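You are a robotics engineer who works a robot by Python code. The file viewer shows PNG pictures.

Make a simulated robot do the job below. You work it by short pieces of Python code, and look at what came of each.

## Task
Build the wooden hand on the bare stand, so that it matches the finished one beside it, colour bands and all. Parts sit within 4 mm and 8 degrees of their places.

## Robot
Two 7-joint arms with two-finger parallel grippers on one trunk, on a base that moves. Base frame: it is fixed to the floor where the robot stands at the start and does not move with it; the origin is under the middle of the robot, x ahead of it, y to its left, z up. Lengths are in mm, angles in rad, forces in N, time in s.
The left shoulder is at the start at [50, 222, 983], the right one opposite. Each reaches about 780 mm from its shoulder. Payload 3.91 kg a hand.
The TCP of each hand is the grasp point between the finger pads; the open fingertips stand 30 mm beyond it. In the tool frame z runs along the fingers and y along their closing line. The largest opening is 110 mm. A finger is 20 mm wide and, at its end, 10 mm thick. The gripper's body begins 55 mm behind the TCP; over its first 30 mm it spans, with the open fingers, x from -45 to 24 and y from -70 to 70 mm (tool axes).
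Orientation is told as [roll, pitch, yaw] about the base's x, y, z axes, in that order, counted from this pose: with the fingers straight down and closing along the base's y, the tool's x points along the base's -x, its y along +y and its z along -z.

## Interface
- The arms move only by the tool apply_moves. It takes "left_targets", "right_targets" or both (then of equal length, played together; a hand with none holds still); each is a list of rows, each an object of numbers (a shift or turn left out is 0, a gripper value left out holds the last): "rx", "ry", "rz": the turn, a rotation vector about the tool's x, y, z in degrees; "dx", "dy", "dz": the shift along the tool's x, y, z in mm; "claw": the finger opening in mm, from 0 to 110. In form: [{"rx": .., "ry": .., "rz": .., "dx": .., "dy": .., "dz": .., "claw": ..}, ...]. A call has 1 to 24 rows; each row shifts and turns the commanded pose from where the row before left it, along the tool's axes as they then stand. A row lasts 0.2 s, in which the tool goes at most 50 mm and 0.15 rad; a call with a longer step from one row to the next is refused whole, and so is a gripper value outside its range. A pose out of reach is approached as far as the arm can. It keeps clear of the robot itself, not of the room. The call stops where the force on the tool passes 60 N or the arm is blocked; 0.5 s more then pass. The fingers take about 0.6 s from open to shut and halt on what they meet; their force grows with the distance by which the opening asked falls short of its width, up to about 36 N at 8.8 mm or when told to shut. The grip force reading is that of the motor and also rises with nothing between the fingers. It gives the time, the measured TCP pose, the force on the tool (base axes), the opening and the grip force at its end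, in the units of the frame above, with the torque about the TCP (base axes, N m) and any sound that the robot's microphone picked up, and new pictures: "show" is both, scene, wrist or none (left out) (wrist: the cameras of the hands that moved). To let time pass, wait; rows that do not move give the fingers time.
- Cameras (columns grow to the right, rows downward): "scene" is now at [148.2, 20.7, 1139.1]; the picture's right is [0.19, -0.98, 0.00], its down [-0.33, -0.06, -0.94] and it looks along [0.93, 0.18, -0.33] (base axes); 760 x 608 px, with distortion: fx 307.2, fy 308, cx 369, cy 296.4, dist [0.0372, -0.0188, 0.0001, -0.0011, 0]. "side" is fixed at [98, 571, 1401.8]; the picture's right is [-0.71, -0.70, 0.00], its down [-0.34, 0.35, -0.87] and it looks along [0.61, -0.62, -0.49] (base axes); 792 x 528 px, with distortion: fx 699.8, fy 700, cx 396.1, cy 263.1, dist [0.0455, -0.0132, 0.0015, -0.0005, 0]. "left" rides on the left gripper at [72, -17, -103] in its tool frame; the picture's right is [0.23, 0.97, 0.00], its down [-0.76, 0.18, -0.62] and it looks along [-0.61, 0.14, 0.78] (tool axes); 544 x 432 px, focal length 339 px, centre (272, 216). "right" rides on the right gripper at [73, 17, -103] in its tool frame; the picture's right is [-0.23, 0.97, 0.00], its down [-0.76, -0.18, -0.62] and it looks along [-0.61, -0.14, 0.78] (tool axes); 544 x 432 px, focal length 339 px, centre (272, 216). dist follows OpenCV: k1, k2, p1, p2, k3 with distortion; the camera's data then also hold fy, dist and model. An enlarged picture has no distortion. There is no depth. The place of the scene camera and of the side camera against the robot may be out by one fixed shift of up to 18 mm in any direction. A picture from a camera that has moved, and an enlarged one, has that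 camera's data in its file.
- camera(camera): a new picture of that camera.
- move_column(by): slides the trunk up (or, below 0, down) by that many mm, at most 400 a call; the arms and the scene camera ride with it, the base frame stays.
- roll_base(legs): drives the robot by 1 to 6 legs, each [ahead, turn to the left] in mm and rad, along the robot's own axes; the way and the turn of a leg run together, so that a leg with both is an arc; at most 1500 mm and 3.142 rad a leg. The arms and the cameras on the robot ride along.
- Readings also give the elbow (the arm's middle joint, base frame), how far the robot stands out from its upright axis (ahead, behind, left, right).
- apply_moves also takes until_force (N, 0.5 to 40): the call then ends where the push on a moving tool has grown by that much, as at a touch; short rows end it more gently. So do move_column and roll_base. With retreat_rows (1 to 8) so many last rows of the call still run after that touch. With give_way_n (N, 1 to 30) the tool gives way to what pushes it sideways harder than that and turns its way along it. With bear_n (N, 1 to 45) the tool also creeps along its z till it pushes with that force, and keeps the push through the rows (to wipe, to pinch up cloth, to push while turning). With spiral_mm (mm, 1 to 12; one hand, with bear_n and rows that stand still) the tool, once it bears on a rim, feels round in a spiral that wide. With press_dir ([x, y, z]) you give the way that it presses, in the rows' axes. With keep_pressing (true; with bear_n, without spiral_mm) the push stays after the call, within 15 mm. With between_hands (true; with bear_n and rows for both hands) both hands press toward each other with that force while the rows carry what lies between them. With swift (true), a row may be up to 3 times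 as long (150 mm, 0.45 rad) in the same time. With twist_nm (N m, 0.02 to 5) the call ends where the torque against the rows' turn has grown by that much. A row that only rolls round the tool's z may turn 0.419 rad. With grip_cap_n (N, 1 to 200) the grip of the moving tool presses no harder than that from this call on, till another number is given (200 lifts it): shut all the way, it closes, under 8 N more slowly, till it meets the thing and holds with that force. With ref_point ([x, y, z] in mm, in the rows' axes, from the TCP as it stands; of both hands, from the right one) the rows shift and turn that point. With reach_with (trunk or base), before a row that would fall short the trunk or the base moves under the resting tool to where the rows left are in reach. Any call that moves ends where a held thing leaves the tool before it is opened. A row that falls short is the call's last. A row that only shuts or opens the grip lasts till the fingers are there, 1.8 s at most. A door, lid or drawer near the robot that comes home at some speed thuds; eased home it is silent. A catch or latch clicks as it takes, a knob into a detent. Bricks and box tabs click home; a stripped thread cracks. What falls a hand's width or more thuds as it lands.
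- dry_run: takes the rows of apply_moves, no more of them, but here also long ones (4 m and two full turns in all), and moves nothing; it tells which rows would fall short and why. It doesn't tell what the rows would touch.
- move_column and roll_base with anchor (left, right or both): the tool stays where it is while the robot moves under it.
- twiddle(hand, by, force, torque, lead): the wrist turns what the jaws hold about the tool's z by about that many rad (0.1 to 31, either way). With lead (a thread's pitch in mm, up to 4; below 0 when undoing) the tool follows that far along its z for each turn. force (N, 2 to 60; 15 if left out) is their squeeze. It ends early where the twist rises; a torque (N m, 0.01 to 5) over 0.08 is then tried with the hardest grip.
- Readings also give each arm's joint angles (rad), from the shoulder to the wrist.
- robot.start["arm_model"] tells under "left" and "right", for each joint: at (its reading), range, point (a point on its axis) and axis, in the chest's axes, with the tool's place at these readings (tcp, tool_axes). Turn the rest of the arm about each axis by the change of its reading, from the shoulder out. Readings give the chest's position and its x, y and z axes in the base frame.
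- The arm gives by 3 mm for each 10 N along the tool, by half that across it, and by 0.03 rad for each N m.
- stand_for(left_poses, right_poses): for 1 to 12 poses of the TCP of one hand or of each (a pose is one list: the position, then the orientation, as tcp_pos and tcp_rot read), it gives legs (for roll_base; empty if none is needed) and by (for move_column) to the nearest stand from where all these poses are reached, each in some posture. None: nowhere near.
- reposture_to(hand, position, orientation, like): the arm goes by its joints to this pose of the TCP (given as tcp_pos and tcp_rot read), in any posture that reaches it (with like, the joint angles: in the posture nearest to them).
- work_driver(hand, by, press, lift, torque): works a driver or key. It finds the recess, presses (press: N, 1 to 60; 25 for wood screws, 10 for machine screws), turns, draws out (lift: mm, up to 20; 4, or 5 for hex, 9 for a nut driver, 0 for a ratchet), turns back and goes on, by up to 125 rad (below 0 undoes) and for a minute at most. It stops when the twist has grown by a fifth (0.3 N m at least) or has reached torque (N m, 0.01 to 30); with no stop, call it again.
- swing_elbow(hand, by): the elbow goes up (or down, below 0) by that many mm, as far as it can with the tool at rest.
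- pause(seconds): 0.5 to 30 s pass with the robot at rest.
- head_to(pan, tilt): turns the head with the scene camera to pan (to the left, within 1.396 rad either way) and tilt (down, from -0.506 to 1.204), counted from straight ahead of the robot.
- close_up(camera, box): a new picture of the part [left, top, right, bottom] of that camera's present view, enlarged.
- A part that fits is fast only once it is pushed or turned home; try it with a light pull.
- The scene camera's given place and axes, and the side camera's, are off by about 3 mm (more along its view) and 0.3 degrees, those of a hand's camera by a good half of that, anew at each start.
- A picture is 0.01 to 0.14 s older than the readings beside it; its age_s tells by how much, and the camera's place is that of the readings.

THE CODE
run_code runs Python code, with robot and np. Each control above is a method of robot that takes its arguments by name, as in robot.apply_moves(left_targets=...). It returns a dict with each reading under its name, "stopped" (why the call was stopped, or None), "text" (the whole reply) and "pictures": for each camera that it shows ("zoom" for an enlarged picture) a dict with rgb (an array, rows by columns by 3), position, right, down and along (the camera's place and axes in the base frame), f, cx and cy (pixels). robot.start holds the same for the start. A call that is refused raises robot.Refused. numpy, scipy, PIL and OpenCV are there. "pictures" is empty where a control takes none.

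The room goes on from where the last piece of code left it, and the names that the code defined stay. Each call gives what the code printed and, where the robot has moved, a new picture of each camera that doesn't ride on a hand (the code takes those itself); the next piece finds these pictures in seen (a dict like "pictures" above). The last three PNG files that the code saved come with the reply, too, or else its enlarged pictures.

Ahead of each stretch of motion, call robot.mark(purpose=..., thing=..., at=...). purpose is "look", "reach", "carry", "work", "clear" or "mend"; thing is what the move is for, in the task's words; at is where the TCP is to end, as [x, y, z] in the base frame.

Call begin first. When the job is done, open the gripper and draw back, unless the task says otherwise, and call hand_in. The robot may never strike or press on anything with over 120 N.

Request:
begin()

```text
The code runs in /workdir/runs/start0.
time_s: 0.0
left_tcp_pos: [344.0, 212.9, 1103.9]
left_tcp_rot: [0.0, -0.004, 0.002]
left_wrist_force: [-0.5, -0.4, -0.9]
left_ft_torque: [0.02, 0.01, -0.04]
left_grip_width: 109.9
left_grip_force: 0.0
left_joint angles: [-0.255, 2.505, 0.843, 1.646, 2.519, -1.775, 0.719]
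left_elbow: [128.1, 386.8, 1221.3]
right_tcp_pos: [327.8, -96.9, 1100.4]
right_tcp_rot: [0.002, 0.0, -0.002]
right_wrist_force: [0.4, 0.5, 0.2]
right_ft_torque: [0.0, -0.01, 0.01]
right_grip_width: 109.9
right_grip_force: 0.0
right_joint angles: [2.244, 0.485, -1.349, 1.62, -0.885, 2.011, -1.775]
right_elbow: [259.2, -341.4, 1155.4]
trunk travel left (down, up): [-225.0, 257.0]
robot x, y, heading: [-4.4, -3.7, 0.006]
stands out: [391.0, 293.0, 462.0, 409.0]
chest position: [0.1, -0.1, 982.9]
chest axes: [[1.0, 0.0, 0.0], [0.0, 1.0, 0.0], [0.0, 0.0, 1.0]]
head pan, tilt: [0.188, 0.34]
at 0 s; pictures: scene, side
```

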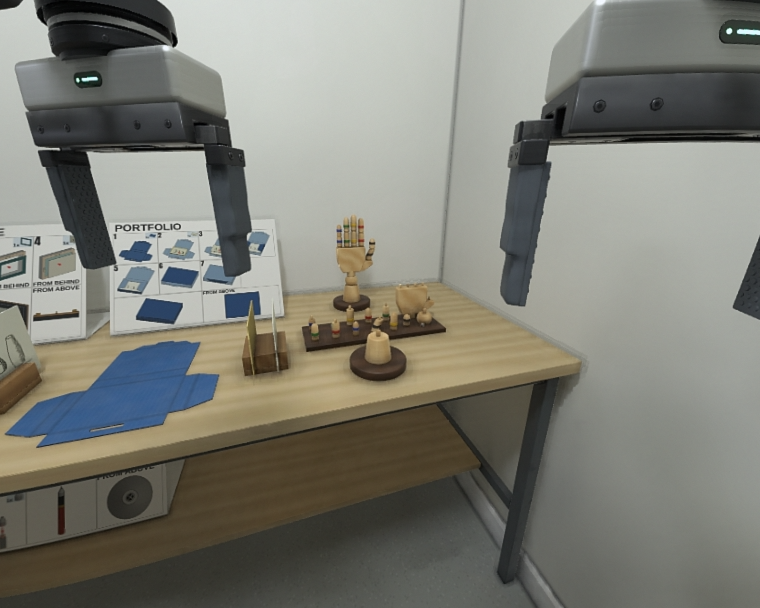

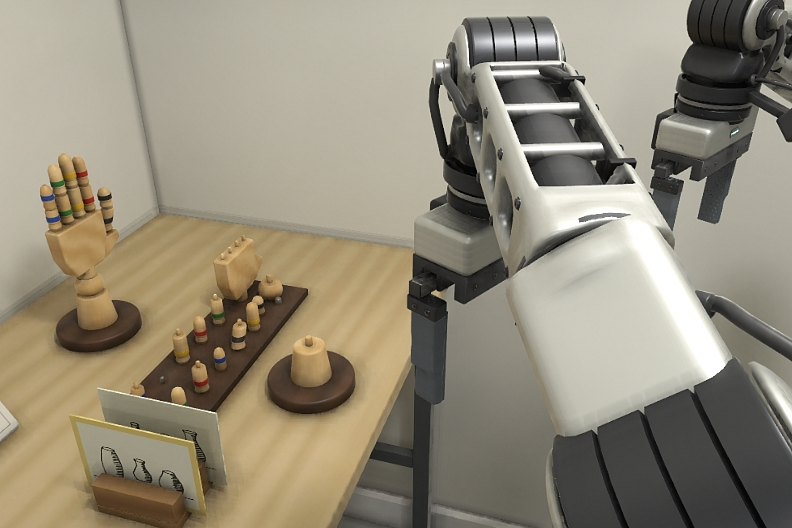

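```python
import json
print(robot.start.keys())
print(robot.start['arm_model'])
for k,v in robot.start['pictures'].items():
    print(k,{a:b for a,b in v.items() if a!='rgb'})
r=robot.close_up(camera='scene',box=[290,200,460,390])
print(r['text'])
r=robot.close_up(camera='side',box=[20,140,180,360])
r=robot.close_up(camera='side',box=[120,220,370,430])
```

```text
dict_keys(['stopped', 'text', 'time_s', 'left_tcp_pos', 'left_tcp_rot', 'left_wrist_force', 'left_ft_torque', 'left_grip_width', 'left_grip_force', 'left_joint angles', 'left_elbow', 'right_tcp_pos', 'right_tcp_rot', 'right_wrist_force', 'right_ft_torque', 'right_grip_width', 'right_grip_force', 'right_joint angles', 'right_elbow', 'trunk travel left (down, up)', 'robot x, y, heading', 'stands out', 'chest position', 'chest axes', 'head pan, tilt', 'pictures', 'arm_model'])
{'left': {'at': [-0.25412, 2.5042, 0.84334, 1.64654, 2.51886, -1.77465, 0.71838], 'range': [[-1.15192, 2.96706], [-0.40143, 2.56563], [-2.56563, 2.56563], [0.03491, 2.51327], [-2.86234, 2.86234], [-2.00713, 2.00713], [-3.00197, 3.00197]], 'point': [[50.0, 157.8, 0.0], [50.0, 222.2, 0.0], [68.0, 275.4, 69.4], [125.2, 387.3, 236.7], [198.4, 339.0, 271.4], [342.9, 213.0, 311.2], [343.0, 212.9, 256.2]], 'axis': [[0.0, -1.0, 0.0], [0.9679, 0.0, -0.2514], [-0.202, -0.5951, -0.7778], [0.6234, 0.5344, -0.5708], [-0.7379, 0.6435, -0.2034], [-0.6572, -0.7537, -0.0003], [-0.0009, 0.0004, 1.0]], 'slides': [False, False, False, False, False, False, False], 'tcp': [343.1, 212.9, 121.2], 'tool_axes': [[-1.0, -0.0013, -0.0009], [-0.0013, 1.0, -0.0004], [0.0009, -0.0004, -1.0]]}, 'right': {'at': [2.24414, 0.4845, -1.34984, 1.62019, -0.88418, 2.00992, -1.77483], 'range': [[-1.15192, 2.96706], [-0.40143, 2.56563], [-2.56563, 2.56563], [0.03491, 2.51327], [-2.86234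, 2.86234], [-2.00713, 2.00713], [-3.00197, 3.00197]], 'point': [[50.0, -157.8, 0.0], [50.0, -222.2, 0.0], [111.8, -263.8, 49.3], [260.3, -343.6, 173.3], [291.3, -270.4, 224.1], [327.3, -97.0, 307.7], [327.4, -96.9, 252.7]], 'axis': [[0.0, -1.0, 0.0], [0.6236, 0.0, -0.7817], [0.6918, -0.4657, 0.5519], [-0.6882, -0.1939, 0.6991], [0.1842, 0.8853, 0.4269], [-0.979, 0.2039, -0.0004], [0.0008, 0.0018, -1.0]], 'slides': [False, False, False, False, False, False, False], 'tcp': [327.5, -96.7, 117.7], 'tool_axes': [[-1.0, 0.0012, -0.0008], [0.0012, 1.0, 0.0018], [0.0008, 0.0018, -1.0]]}}
scene {'position': array([ 148.2,   20.7, 1139.1]), 'right': array([ 0.1876, -0.9822,  0.    ]), 'down': array([-0.3271, -0.0625, -0.9429]), 'along': array([ 0.9262,  0.1769, -0.3331]), 'f': 307.2, 'cx': 369.0, 'cy': 296.4, 'fy': 308.0, 'dist': array([ 0.0372, -0.0188,  0.0001, -0.0011,  0.    ]), 'model': 'radial', 'age_s': 0.019}
right {'position': array([ 255.2,  -79.2, 1203.6]), 'right': array([0.226 , 0.9742, 0.0024]), 'down': array([ 0.7613, -0.1782,  0.6235]), 'along': array([ 0.6077, -0.139 , -0.7818]), 'f': 339.0, 'cx': 272.0, 'cy': 216.0, 'age_s': 0.049}
left {'position': array([ 270. ,  197.5, 1206. ]), 'right': array([-0.23  ,  0.9732, -0.0027]), 'down': array([0.7605, 0.1815, 0.6234]), 'along': array([ 0.6072,  0.1413, -0.7819]), 'f': 339.0, 'cx': 272.0, 'cy': 216.0, 'age_s': 0.018}
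side {'position': array([  98. ,  571. , 1401.8]), 'right': array([-0.7129, -0.7013,  0.    ]), 'down': array([-0.3413,  0.347 , -0.8736]), 'along': array([ 0.6126, -0.6227, -0.4867]), 'f': 699.8, 'cx': 396.1, 'cy': 263.1, 'fy': 700.0, 'dist': array([ 0.0455, -0.0132,  0.0015, -0.0005,  0.    ]), 'model': 'radial', 'age_s': 0.046}
3.21 times; it has an f, cx and cy of its own
at 0 s; pictures: 002_zoom.png, 003_zoom.png, 004_zoom.png
```

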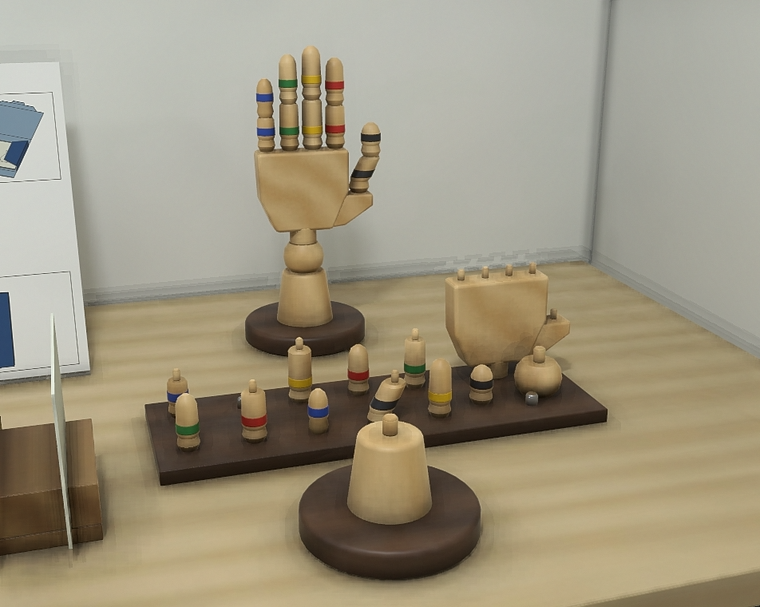

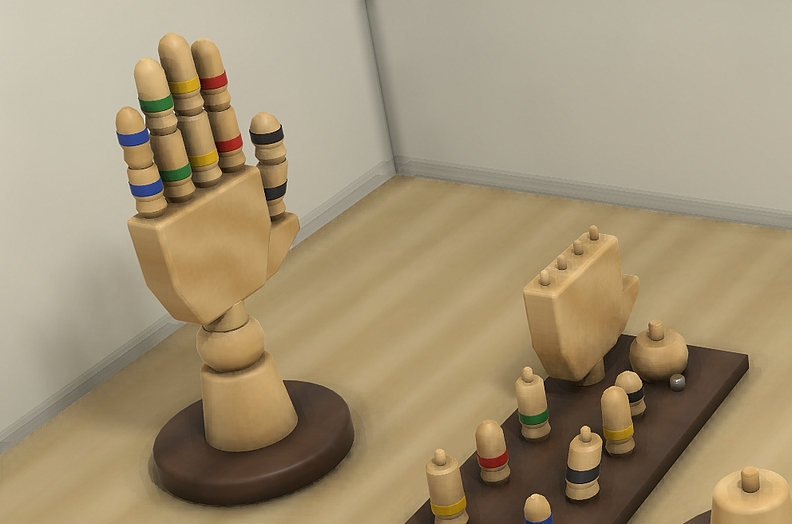

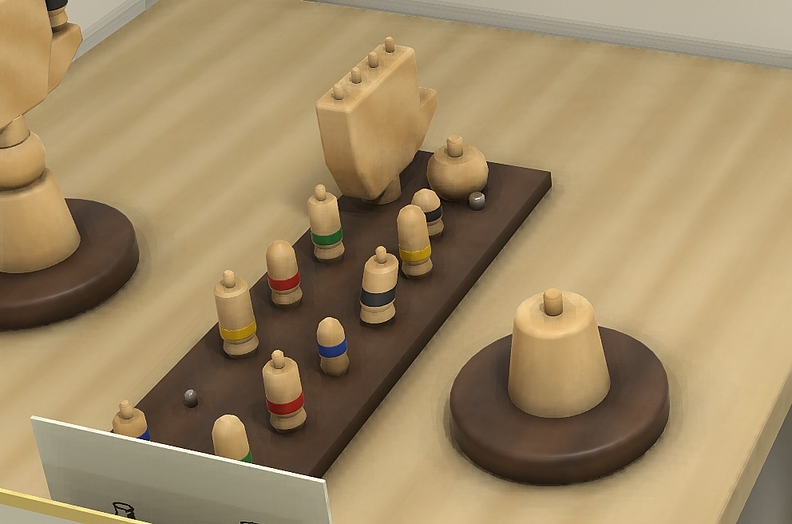

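```python
from PIL import Image
Z={}
def zoom(name,cam,box):
    r=robot.close_up(camera=cam,box=box)
    p=r['pictures']['zoom']; Z[name]=p
    Image.fromarray(p['rgb']).save(name+'.png')
    print(name,p['rgb'].shape,{a:b for a,b in p.items() if a!='rgb'})
    return p
zoom('sc_model','scene',[305,210,405,310]);
zoom('sc_tray1','scene',[295,285,395,365]);
zoom('sc_tray2','scene',[355,275,455,355]);
```

```text
sc_model (607, 760, 3) {'position': array([ 148.2,   20.7, 1139.1]), 'right': array([ 0.1876, -0.9822,  0.    ]), 'down': array([-0.3271, -0.0625, -0.9429]), 'along': array([ 0.9262,  0.1769, -0.3331]), 'f': 1873.9, 'cx': 464.8, 'cy': 523.9, 'age_s': 0.019}
sc_tray1 (607, 760, 3) {'position': array([ 148.2,   20.7, 1139.1]), 'right': array([ 0.1876, -0.9822,  0.    ]), 'down': array([-0.3271, -0.0625, -0.9429]), 'along': array([ 0.9262,  0.1769, -0.3331]), 'f': 2339.7, 'cx': 562.0, 'cy': 86.2, 'age_s': 0.019}
sc_tray2 (607, 760, 3) {'position': array([ 148.2,   20.7, 1139.1]), 'right': array([ 0.1876, -0.9822,  0.    ]), 'down': array([-0.3271, -0.0625, -0.9429]), 'along': array([ 0.9262,  0.1769, -0.3331]), 'f': 2338.8, 'cx': 106.6, 'cy': 162.4, 'age_s': 0.019}
at 0 s; pictures: sc_model.png, sc_tray1.png, sc_tray2.png
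```

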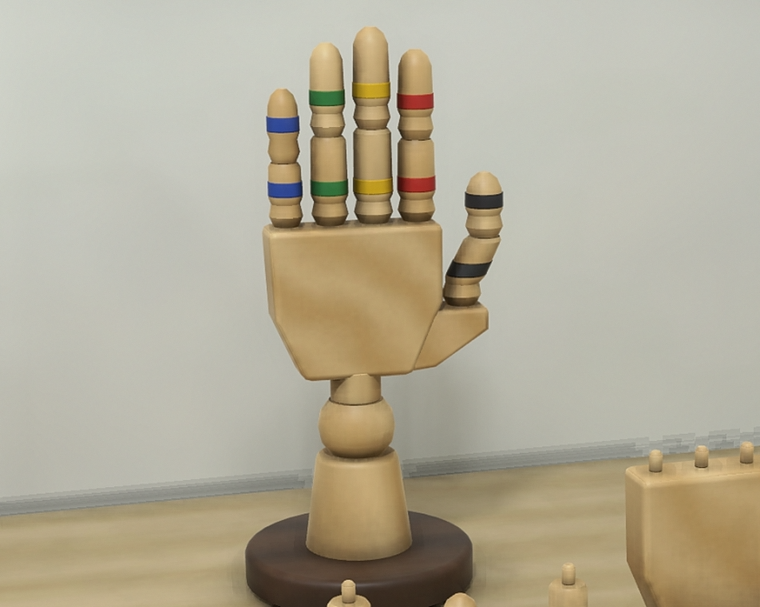

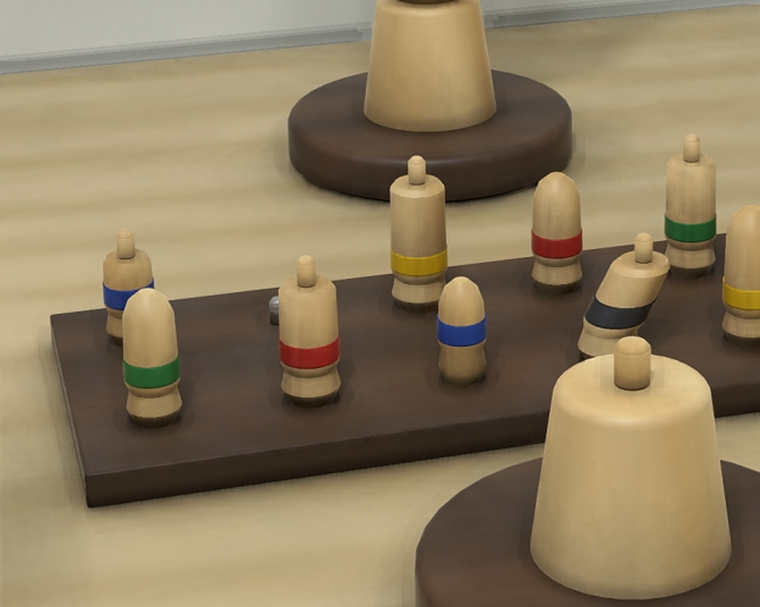

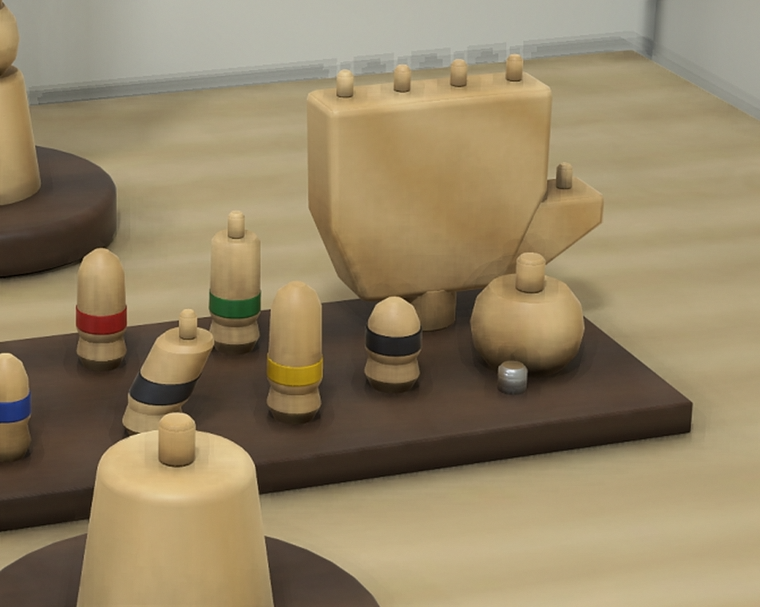

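```python
zoom('sd_model','side',[20,145,160,265]);
zoom('sd_tray1','side',[120,310,260,410]);
zoom('sd_tray2','side',[185,230,325,330]);
```

```text
sd_model (524, 792, 3) {'position': array([  98. ,  571. , 1401.8]), 'right': array([-0.7129, -0.7013,  0.    ]), 'down': array([-0.3413,  0.347 , -0.8736]), 'along': array([ 0.6126, -0.6227, -0.4867]), 'f': 3072.7, 'cx': 1726.3, 'cy': 515.8, 'age_s': 0.046}
sd_tray1 (524, 792, 3) {'position': array([  98. ,  571. , 1401.8]), 'right': array([-0.7129, -0.7013,  0.    ]), 'down': array([-0.3413,  0.347 , -0.8736]), 'along': array([ 0.6126, -0.6227, -0.4867]), 'f': 3674.7, 'cx': 1470.9, 'cy': -243.5, 'age_s': 0.046}
sd_tray2 (524, 792, 3) {'position': array([  98. ,  571. , 1401.8]), 'right': array([-0.7129, -0.7013,  0.    ]), 'down': array([-0.3413,  0.347 , -0.8736]), 'along': array([ 0.6126, -0.6227, -0.4867]), 'f': 3668.7, 'cx': 1132.8, 'cy': 173.5, 'age_s': 0.046}
at 0 s; pictures: sd_model.png, sd_tray1.png, sd_tray2.png
```

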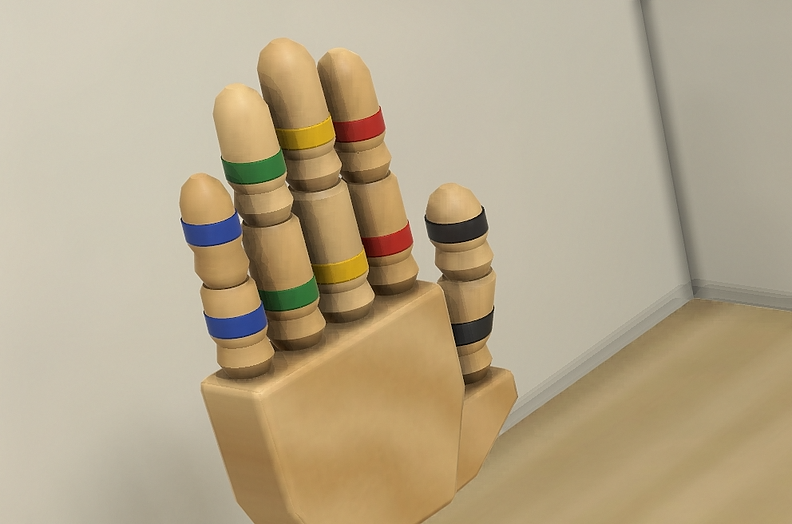

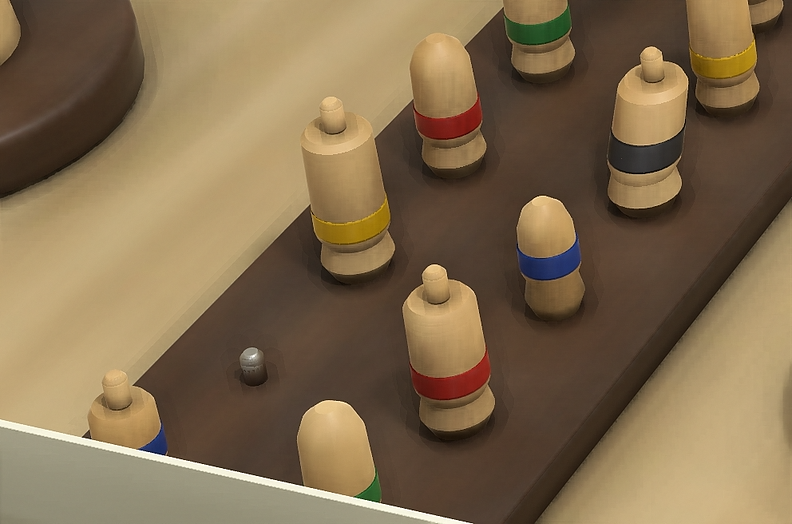

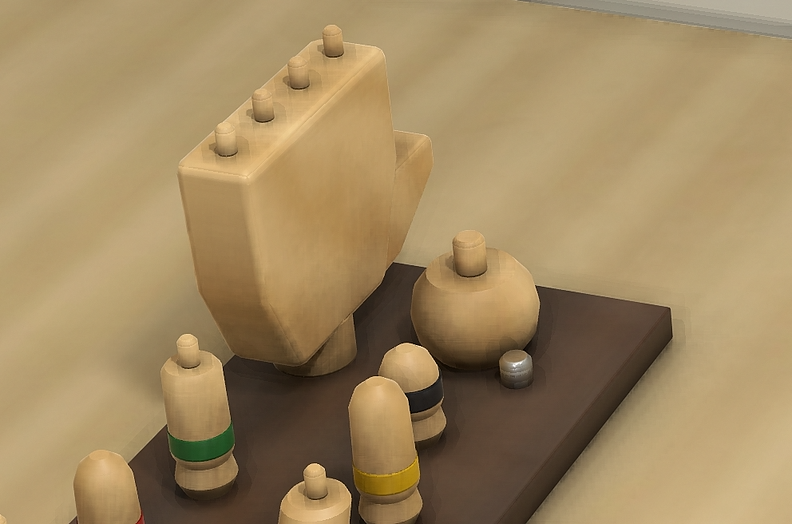

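```python
zoom('sd_stand','side',[245,325,385,420]);
zoom('sd_mstand','side',[30,255,170,360]);
zoom('sc_stand','scene',[338,320,418,385]);
```

```text
sd_stand (524, 792, 3) {'position': array([  98. ,  571. , 1401.8]), 'right': array([-0.7129, -0.7013,  0.    ]), 'down': array([-0.3413,  0.347 , -0.8736]), 'along': array([ 0.6126, -0.6227, -0.4867]), 'f': 3869.0, 'cx': 842.8, 'cy': -340.8, 'age_s': 0.046}
sd_mstand (524, 792, 3) {'position': array([  98. ,  571. , 1401.8]), 'right': array([-0.7129, -0.7013,  0.    ]), 'down': array([-0.3413,  0.347 , -0.8736]), 'along': array([ 0.6126, -0.6227, -0.4867]), 'f': 3507.2, 'cx': 1865.6, 'cy': 41.6, 'age_s': 0.046}
sc_stand (607, 760, 3) {'position': array([ 148.2,   20.7, 1139.1]), 'right': array([ 0.1876, -0.9822,  0.    ]), 'down': array([-0.3271, -0.0625, -0.9429]), 'along': array([ 0.9262,  0.1769, -0.3331]), 'f': 2885.8, 'cx': 295.3, 'cy': -221.3, 'age_s': 0.019}
at 0 s; pictures: sd_stand.png, sd_mstand.png, sc_stand.png
```

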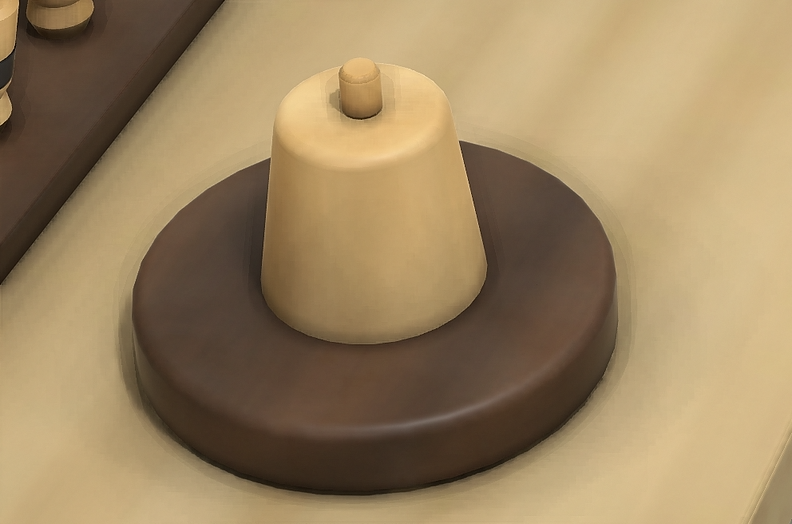

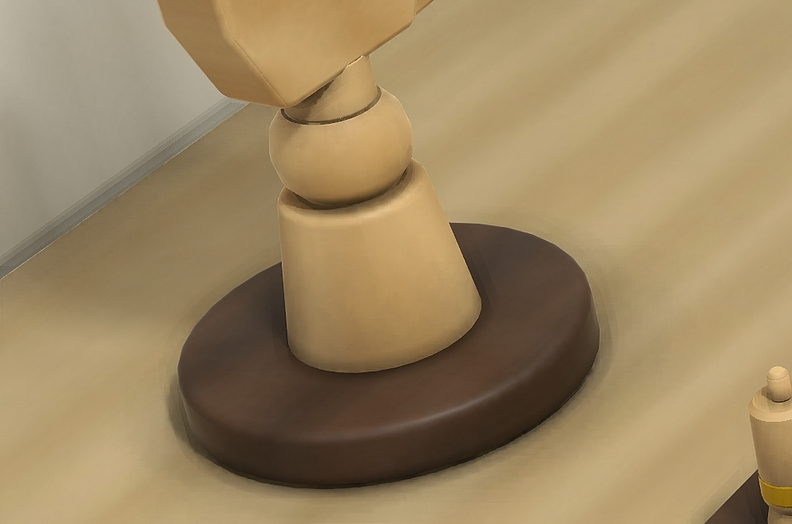

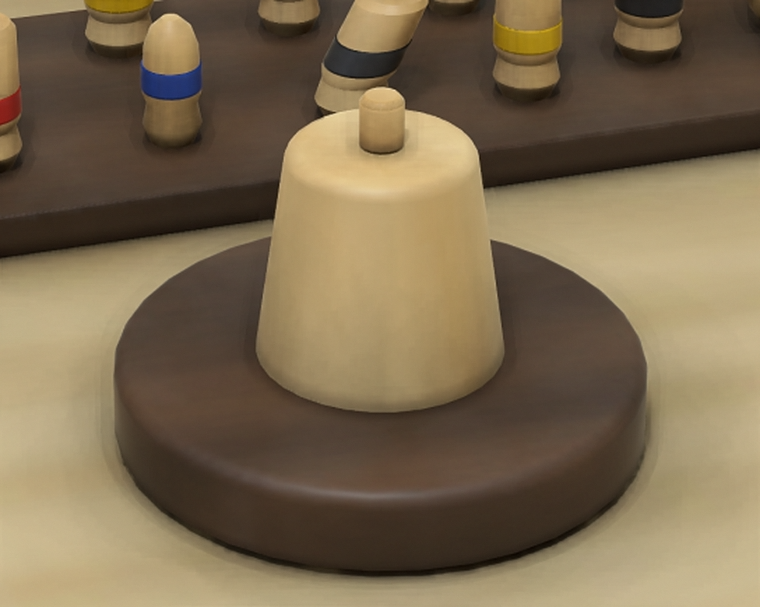

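```python
import cv2
from scipy.spatial.transform import Rotation as Rot
np.set_printoptions(precision=2,suppress=True,linewidth=160)
def ray(p,uv):
    u,v=uv
    if 'dist' in p and p['dist'] is not None:
        K=np.array([[p['f'],0,p['cx']],[0,p.get('fy',p['f']),p['cy']],[0,0,1.]])
        x,y=cv2.undistortPoints(np.array([[[u,v]]],float),K,np.array(p['dist'],float))[0,0]
    else:
        x,y=(u-p['cx'])/p['f'],(v-p['cy'])/p['f']
    d=np.array(p['along'])+x*np.array(p['right'])+y*np.array(p['down'])
    return np.array(p['position'],float),d/np.linalg.norm(d)
def proj(p,X):
    X=np.atleast_2d(np.array(X,float))-p['position']
    c=np.stack([X@p['right'],X@p['down'],X@p['along']],1)
    if 'dist' in p and p['dist'] is not None:
        K=np.array([[p['f'],0,p['cx']],[0,p.get('fy',p['f']),p['cy']],[0,0,1.]])
        return cv2.projectPoints(c,np.zeros(3),np.zeros(3),K,np.array(p['dist'],float))[0][:,0]
    return np.stack([p['cx']+p['f']*c[:,0]/c[:,2],p['cy']+p['f']*c[:,1]/c[:,2]],1)
def tri(obs):
    A=np.zeros((3,3));b=np.zeros(3);rs=[]
    for p,uv in obs:
        if isinstance(p,str): p=Z[p]
        o,d=ray(p,uv);M=np.eye(3)-np.outer(d,d);A+=M;b+=M@o;rs.append((o,M))
    X=np.linalg.solve(A,b)
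    return X,[round(float(np.linalg.norm(M@(X-o))),2) for o,M in rs]
def onz(p,uv,z):
    if isinstance(p,str): p=Z[p]
    o,d=ray(p,uv);return o+d*(z-o[2])/d[2]
F={
'stand':[('sc_stand',(382,97)),('sd_stand',(359,68))],
'ball':[('sc_tray2',(531,259)),('sd_tray2',(469,238))],
'p1':[('sc_tray2',(345,74)),('sd_tray2',(224,128))],
'p2':[('sc_tray2',(402,69)),('sd_tray2',(262,95))],
'p3':[('sc_tray2',(459,64)),('sd_tray2',(297,63))],
'p4':[('sc_tray2',(514,59)),('sd_tray2',(332,31))],
'greenL':[('sc_tray2',(236,215)),('sd_tray2',(187,341))],
'blackL':[('sc_tray2',(188,314)),('sd_tray2',(314,470))],
'yellowL':[('sc_tray1',(417,161)),('sd_tray1',(331,104))],
'redL':[('sc_tray1',(306,261)),('sd_tray1',(434,272))],
'blueL':[('sc_tray1',(125,234)),('sd_tray1',(115,377))],
'greenT':[('sc_tray1',(149,292)),('sd_tray1',(328,409))],
'blueT':[('sc_tray1',(461,280)),('sd_tray1',(543,203))],
'redT':[('sc_tray1',(556,175)),('sd_tray1',(439,41))],
'yellowT':[('sc_tray2',(297,285)),('sd_tray2',(378,384))],
'blackT':[('sc_tray2',(395,300)),('sd_tray2',(406,351))],
'spare1':[('sc_tray2',(512,368)),('sd_tray2',(516,358))],
'm_blue':[('sc_model',(282,90)),('sd_model',(200,178))],
'm_green':[('sc_model',(325,43)),('sd_model',(235,89))],
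'm_yel':[('sc_model',(371,28)),('sd_model',(281,43))],
'm_red':[('sc_model',(414,50)),('sd_model',(340,52))],
'm_black':[('sc_model',(483,173)),('sd_model',(449,188))],
}
P0={}
for k,o in F.items():
    X,e=tri(o);P0[k]=X;print(k,X,e)
for c in ['left','right']:
    p=robot.camera(camera=c)['pictures'][c];Z['s_'+c]=p
    Image.fromarray(p['rgb']).save('s_'+c+'.png')
```

```text
stand [714.99 109.12 863.73] [1.16, 1.16]
ball [930.22  17.11 832.74] [0.96, 0.96]
p1 [946.68  86.34 891.91] [0.85, 0.85]
p2 [956.35  66.83 891.91] [0.79, 0.79]
p3 [967.3   47.12 891.49] [0.65, 0.65]
p4 [977.14  27.7  891.65] [0.76, 0.76]
greenL [922.46 121.27 844.78] [0.9, 0.9]
blackL [851.84 127.27 835.93] [1.12, 1.12]
yellowL [875.73 209.87 847.99] [1.19, 1.19]
redL [799.33 226.71 842.31] [1.34, 1.34]
blueL [828.6  298.5  833.66] [1.44, 1.44]
greenT [776.03 270.56 838.03] [1.09, 1.09]
blueT [822.07 182.19 829.14] [1.0, 1.0]
redT [897.46 165.58 837.3 ] [0.83, 0.83]
yellowT [868.64  93.41 841.69] [0.73, 0.73]
blackT [900.77  62.64 825.25] [0.56, 0.56]
spare1 [905.13  21.21 801.71] [1.17, 1.17]
m_blue [1035.73  279.46 1036.25] [0.78, 0.78]
m_green [1044.77  260.09 1057.51] [0.46, 0.46]
m_yel [1055.56  239.82 1064.06] [0.59, 0.59]
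m_red [1062.96  220.19 1053.63] [0.85, 0.85]
m_black [1079.6   188.94  992.45] [0.78, 0.78]
at 0 s; pictures: s_left.png, s_right.png
```

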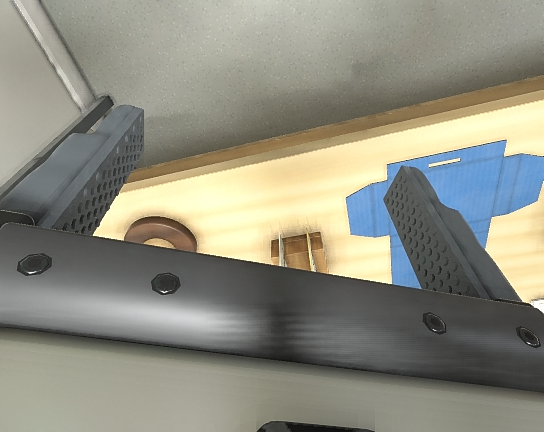

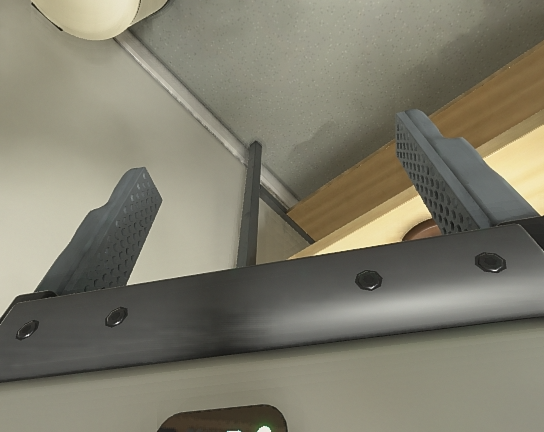

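```python
Z['scene0']=robot.start['pictures']['scene'];Z['side0']=robot.start['pictures']['side']
print('tray FR top',tri([('sc_tray2',(692,402)),('sd_tray2',(671,308))]))
print('tray FR bot',tri([('sc_tray2',(691,431)),('sd_tray2',(671,341))]))
print('stand peg base',tri([('sc_stand',(382,143)),('sd_stand',(362,106))]))
print('corner',tri([('sc_tray2',(644,52)),('sd_model',(695,299))]))
zt=783
for n,uv in [('FRcorner',(582,361)),('front',(300,421)),('front2',(0,478)),('backR',(441,283)),('back',(290,295))]:
    print(n,onz('scene0',uv,zt))
for n,uv in [('leg foot',(505,582)),('wall floor',(560,606)),('wall floor2',(462,490))]:
    print(n,onz('scene0',uv,0))
print('tray FL',onz('sc_tray1',(86,476),795),'BL',onz('sc_tray1',(51,315),795))
zoom('sc_cards','scene',[225,285,325,385]);zoom('sd_cards','side',[55,375,245,528]);
```

```text
tray FR top (array([906.45, -40.34, 793.08]), [0.71, 0.71])
tray FR bot (array([908.21, -40.81, 780.53]), [0.02, 0.02])
stand peg base (array([715.03, 109.01, 852.53]), [1.15, 1.15])
corner (array([1391.21,  -37.05,  774.55]), [0.29, 0.29])
FRcorner [ 813.44 -322.42  783.  ]
front [525.04 206.11 783.  ]
front2 [354.89 547.4  783.  ]
backR [1348.05  -40.61  783.  ]
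back [1100.77  485.25  783.  ]
leg foot [ 826.57 -274.      0.  ]
wall floor [ 793.18 -418.28    0.  ]
wall floor2 [1115.1  -172.77    0.  ]
tray FL [733.32 277.84 795.  ] BL [838.53 332.44 795.  ]
sc_cards (607, 760, 3) {'position': array([ 148.2,   20.7, 1139.1]), 'right': array([ 0.19, -0.98,  0.  ]), 'down': array([-0.33, -0.06, -0.94]), 'along': array([ 0.93,  0.18, -0.33]), 'f': 1875.6, 'cx': 949.3, 'cy': 69.0, 'age_s': 0.019}
sd_cards (524, 792, 3) {'position': array([  98. ,  571. , 1401.8]), 'right': array([-0.71, -0.7 ,  0.  ]), 'down': array([-0.34,  0.35, -0.87]), 'along': array([ 0.61, -0.62, -0.49]), 'f': 2414.0, 'cx': 1235.2, 'cy': -380.6, 'age_s': 0.046}
at 0 s; pictures: sc_cards.png, sd_cards.png
```

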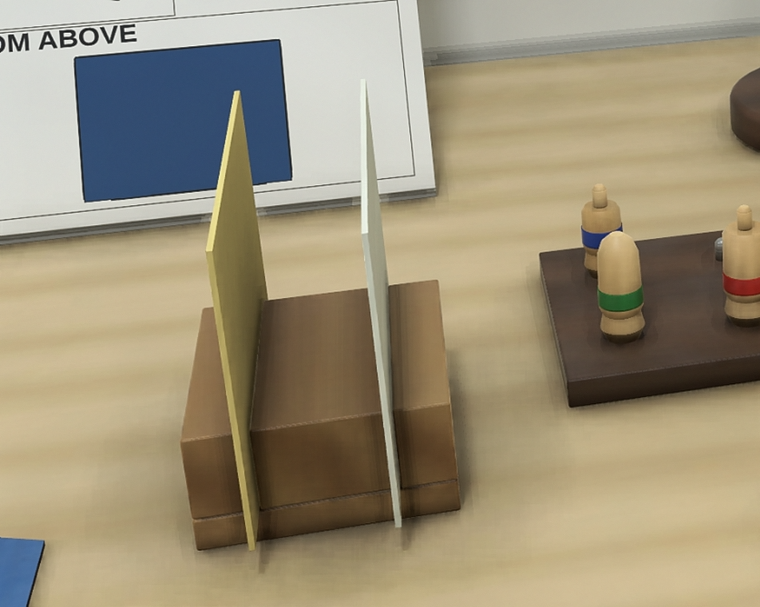

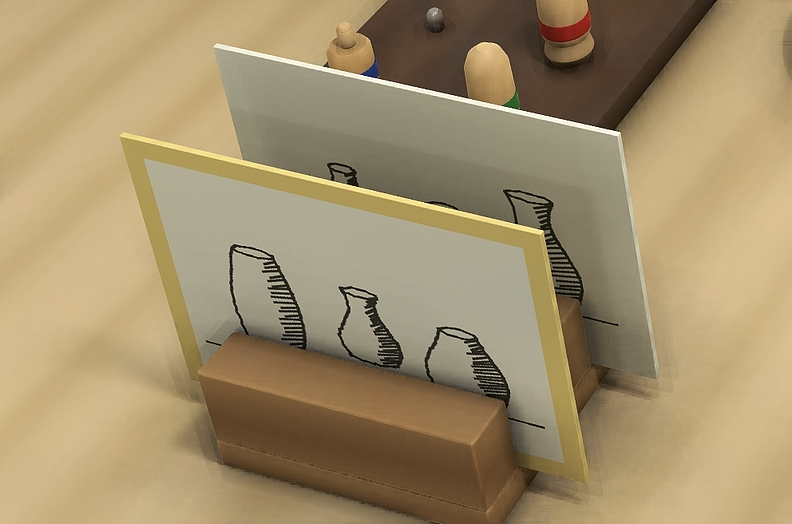

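```python
print('white far',tri([('sc_cards',(363,81)),('sd_cards',(216,45))]))
print('white near',tri([('sc_cards',(365,233)),('sd_cards',(620,132))]))
print('yel far',tri([('sc_cards',(237,92)),('sd_cards',(122,134))]))
print('yel near',tri([('sc_cards',(210,251)),('sd_cards',(543,231))]))
def Rtool(rpy):
    return Rot.from_euler('xyz',rpy).as_matrix()@np.diag([-1.,1,-1])
S=robot.start
def fingerpts(pos,rot,w):
    R=Rtool(rot);pts=[]
    for s in(-1,1):
        for x in(-10,10):
            for y in(w/2,w/2+10):
                pts.append(np.array(pos)+R@np.array([x,s*y,30]))
    return np.array(pts)
def draw(name,pts,out=None,col=(255,0,0),scale=1):
    p=Z[name] if isinstance(name,str) else name
    im=p['rgb'].copy()
    if scale!=1: im=cv2.resize(im,None,fx=scale,fy=scale,interpolation=cv2.INTER_CUBIC)
    for q in proj(p,pts):
        q=(q+.5)*scale-.5
        if np.all(np.abs(q)<5000): cv2.drawMarker(im,(int(round(q[0])),int(round(q[1]))),col,cv2.MARKER_CROSS,7,1)
    if out: Image.fromarray(im).save(out)
    return im
fp=np.vstack([fingerpts(S[h+'_tcp_pos'],S[h+'_tcp_rot'],109.9) for h in('left','right')])
zoom('sc_fl','scene',[60,200,270,300]);zoom('sd_fr','side',[635,150,745,235]);zoom('sd_fl','side',[380,320,480,420]);zoom('sc_fr','scene',[470,240,560,320])
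a=draw('sc_fl',fp);b=draw('sc_fr',fp);Image.fromarray(np.hstack([a,b])).save('a.png')
a=draw('sd_fl',fp);b=draw('sd_fr',fp);Image.fromarray(np.hstack([a,b])).save('b.png')
draw('scene0',fp,'c.png');
```

```text
white far (array([764.56, 363.99, 899.32]), [1.74, 1.74])
white near (array([634.07, 296.03, 900.32]), [1.74, 1.74])
yel far (array([743.61, 403.83, 899.62]), [1.68, 1.68])
yel near (array([613.18, 335.73, 900.27]), [1.69, 1.69])
sc_fl (607, 760, 3) {'position': array([ 148.2,   20.7, 1139.1]), 'right': array([ 0.19, -0.98,  0.  ]), 'down': array([-0.33, -0.06, -0.94]), 'along': array([ 0.93,  0.18, -0.33]), 'f': 1142.9, 'cx': 1125.3, 'cy': 474.2, 'age_s': 0.019}
sd_fr (524, 792, 3) {'position': array([  98. ,  571. , 1401.8]), 'right': array([-0.71, -0.7 ,  0.  ]), 'down': array([-0.34,  0.35, -0.87]), 'along': array([ 0.61, -0.62, -0.49]), 'f': 4338.7, 'cx': -1412.1, 'cy': 697.8, 'age_s': 0.046}
sd_fl (524, 792, 3) {'position': array([  98. ,  571. , 1401.8]), 'right': array([-0.71, -0.7 ,  0.  ]), 'down': array([-0.34,  0.35, -0.87]), 'along': array([ 0.61, -0.62, -0.49]), 'f': 3680.7, 'cx': 217.7, 'cy': -298.7, 'age_s': 0.046}
sc_fr (607, 760, 3) {'position': array([ 148.2,   20.7, 1139.1]), 'right': array([ 0.19, -0.98,  0.  ]), 'down': array([-0.33, -0.06, -0.94]), 'along': array([ 0.93,  0.18, -0.33]), 'f': 2345.0, 'cx': -726.3, 'cy': 427.6, 'age_s': 0.019}
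at 0 s; pictures: a.png, b.png, c.png
```

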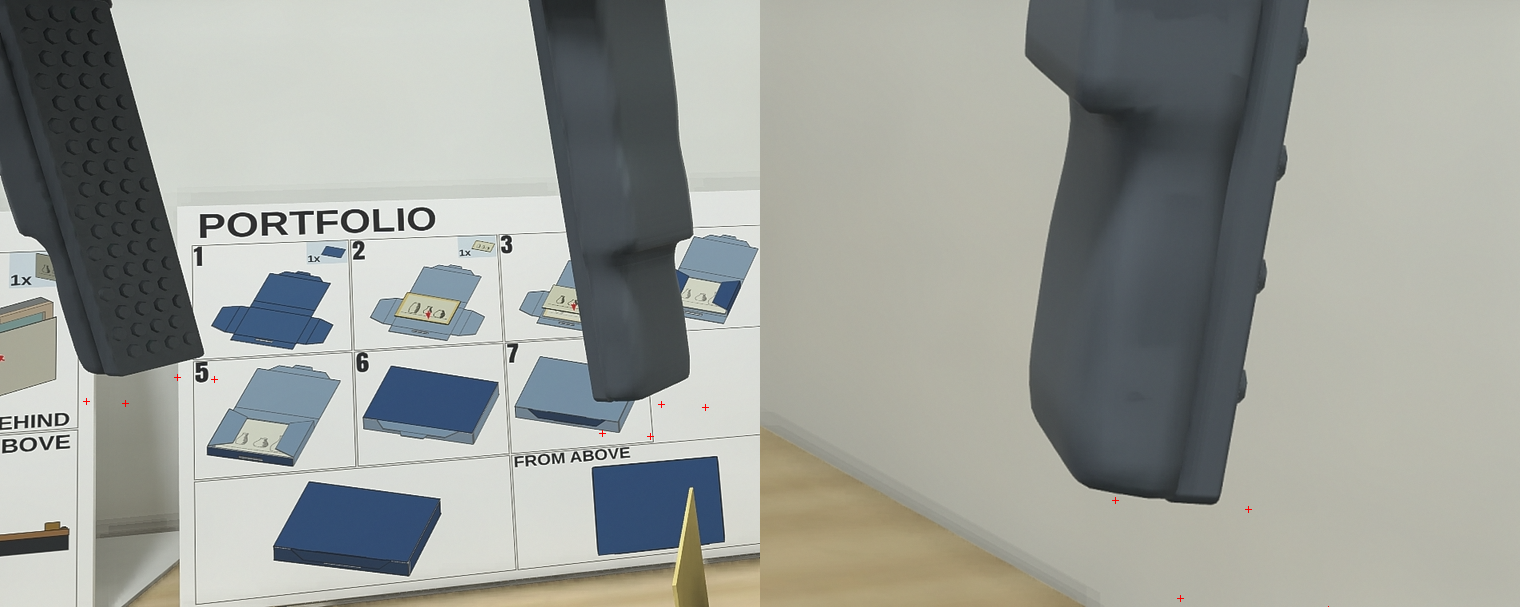

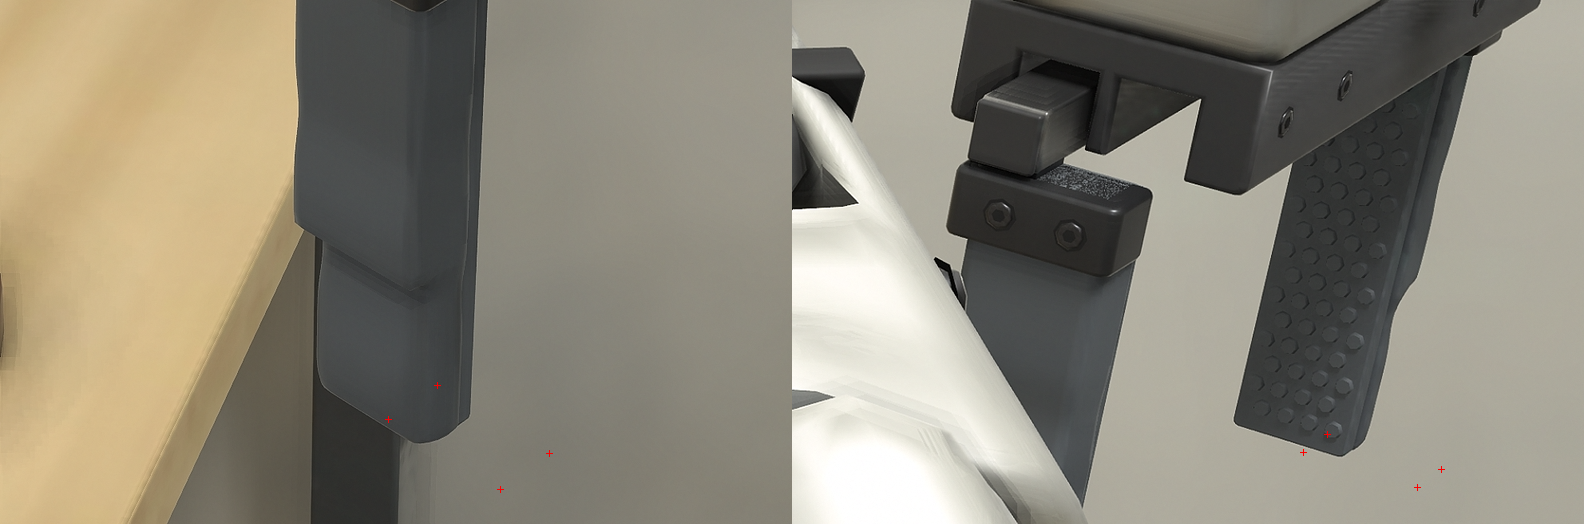

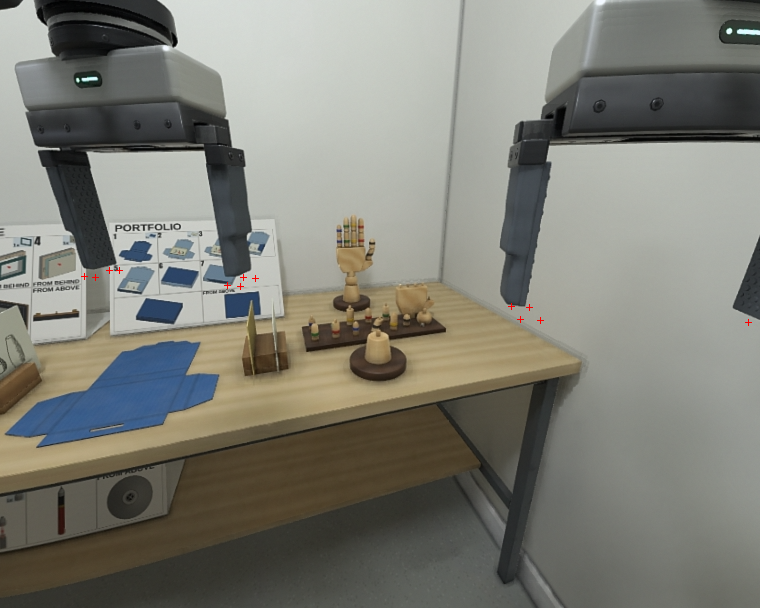

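```python
from scipy.optimize import least_squares
def tp(h,xyz,S=S): return np.array(S[h+'_tcp_pos'])+Rtool(S[h+'_tcp_rot'])@np.array(xyz,float)
obs_sc=[('sc_fl',(120,375),tp('left',(10,55,30))),('sc_fl',(204,355),tp('left',(-10,55,30))),('sc_fl',(595,400),tp('left',(10,-55,30))),('sc_fr',(459,502),tp('right',(10,55,30)))]
obs_sd=[('sd_fl',(470,419),tp('left',(10,55,30))),('sd_fr',(444,423),tp('right',(-10,-55,30))),('sd_fr',(549,456),tp('right',(10,-55,30)))]
def res(s,obs):
    o=[]
    for n,uv,X in obs:
        c,d=ray(Z[n],uv);w=X-(c+s);o+=list(w-d*(w@d))
    return np.array(o)
for o in(obs_sc,obs_sd,obs_sc+obs_sd):
    r=least_squares(res,np.zeros(3),args=(o,));print(r.x,r.fun)
SH=r.x
th=np.radians(27.8)
U=np.array([np.cos(th),np.sin(th),0]);V=np.array([-np.sin(th),np.cos(th),0]);W=np.array([0,0,1.])
def uvz(X): X=np.array(X);return np.array([X@U,X@V,X[2]])
def xyz(u,v,z): return u*U+v*V+z*W
for k,X in P0.items(): print(k,uvz(X+SH))
yaw=th-np.pi/2
poses=[list(P0[k]+SH+[0,0,dz])+[0,0,yaw] for k,dz in[('blueL',5),('p2',0),('greenT',5),('stand',50),('stand',260),('blueL',220),('p2',150)]]
print(robot.stand_for(right_poses=poses)['text'])
```

```text
[-5.81 -6.27 -4.54] [ 0.25 -0.14  0.19  0.84 -0.56  0.54 -0.68  0.98  0.13 -0.4  -0.28 -0.87]
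[-11.05  -4.3   -3.06] [ 0.76 -0.04  0.61  0.25  0.2  -0.25 -1.01 -0.16 -0.36]
[-8.47 -7.49 -4.4 ] [ 1.4  -0.93  0.54  1.85 -1.33  0.87 -0.21  0.58  0.69  0.37  1.54 -0.32  0.13  0.78 -0.62 -1.1  -0.14 -0.52 -2.45 -0.5  -0.63]
stand [ 672.37 -239.61  859.34]
ball [ 819.84 -421.38  828.34]
p1 [ 866.69 -367.81  887.51]
p2 [ 866.15 -389.59  887.51]
p3 [ 866.65 -412.13  887.09]
p4 [ 866.28 -433.89  887.26]
greenL [ 861.56 -325.62  840.38]
blackL [ 801.89 -287.38  831.53]
yellowL [ 861.55 -225.45  843.6 ]
redL [ 801.82 -174.93  837.91]
blueL [ 861.19 -125.07  829.26]
greenT [ 801.66 -125.27  833.63]
blueT [ 801.17 -224.92  824.74]
redT [ 860.11 -274.76  832.9 ]
yellowT [ 800.95 -325.17  837.29]
blackT [ 815.03 -367.36  820.86]
spare1 [ 799.57 -406.05  797.31]
m_blue [1035.54 -238.51 1031.86]
m_green [1034.5  -259.87 1053.11]
m_yel [1034.59 -282.83 1059.66]
m_red [1031.98 -303.65 1049.23]
m_black [1032.12 -339.05  988.05]
legs: [[0.0, 0.38], [403.9, 0.0], [0.0, 0.143]]
by: 200.0
at 0 s; pictures: scene, side
```

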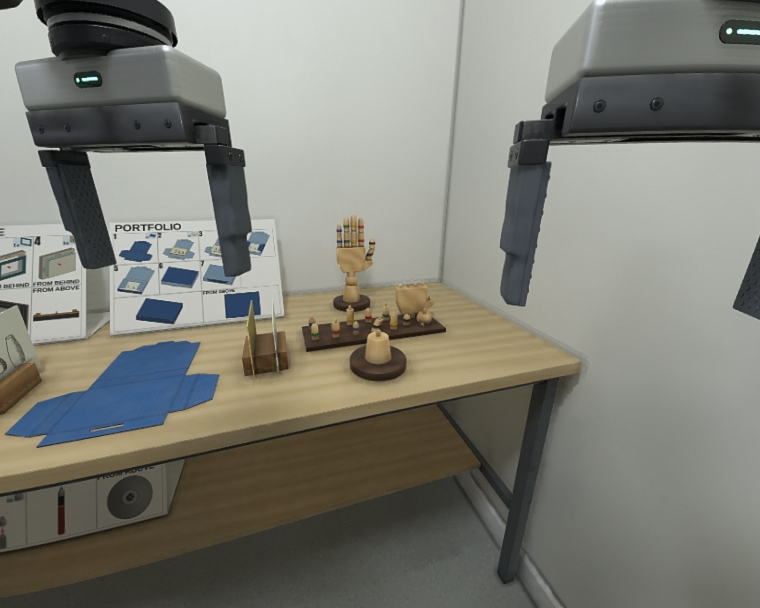

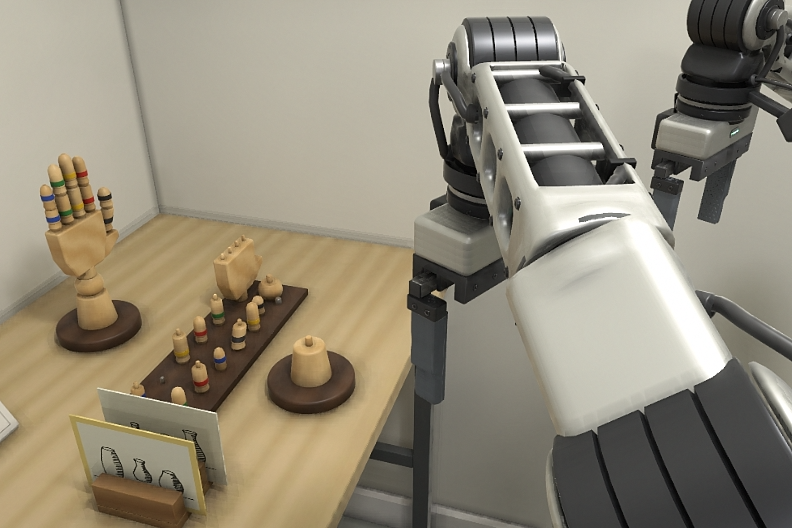

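```python
robot.mark(purpose='look',thing='floor in front of the table and the bare stand',at=[float(x) for x in S['right_tcp_pos']])
r=robot.head_to(pan=-0.4,tilt=0.85);print(r['text'])
Z['scene1']=r['pictures']['scene'];print({a:b for a,b in Z['scene1'].items() if a!='rgb'})
```

```text
time_s: 1.4
left_tcp_pos: [344.0, 212.9, 1103.9]
left_tcp_rot: [0.0, -0.004, 0.002]
left_wrist_force: [-0.5, 0.3, 0.4]
left_ft_torque: [-0.01, 0.01, 0.0]
left_grip_width: 109.9
left_grip_force: 0.0
left_joint angles: [-0.255, 2.505, 0.843, 1.646, 2.519, -1.775, 0.719]
left_elbow: [128.1, 386.8, 1221.3]
right_tcp_pos: [327.8, -96.9, 1100.4]
right_tcp_rot: [0.002, 0.0, -0.002]
right_wrist_force: [-0.5, -0.7, -0.1]
right_ft_torque: [-0.01, -0.01, -0.05]
right_grip_width: 109.9
right_grip_force: 0.1
right_joint angles: [2.244, 0.485, -1.349, 1.62, -0.885, 2.011, -1.775]
right_elbow: [259.2, -341.4, 1155.4]
trunk travel left (down, up): [-225.0, 257.0]
robot x, y, heading: [-4.4, -3.7, 0.006]
stands out: [391.0, 293.0, 462.0, 409.0]
chest position: [0.1, -0.1, 982.9]
chest axes: [[1.0, 0.0, 0.0], [0.0, 1.0, 0.0], [0.0, 0.0, 1.0]]
head pan, tilt: [-0.37, 0.824]
{'position': array([ 125.5,  -33.1, 1089.2]), 'right': array([-0.36, -0.93,  0.  ]), 'down': array([-0.68,  0.26, -0.68]), 'along': array([ 0.63, -0.25, -0.73]), 'f': 307.2, 'cx': 369.0, 'cy': 296.4, 'fy': 308.0, 'dist': array([ 0.04, -0.02,  0.  , -0.  ,  0.  ]), 'model': 'radial', 'age_s': 0.029}
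at 1 s; pictures: scene, side
```

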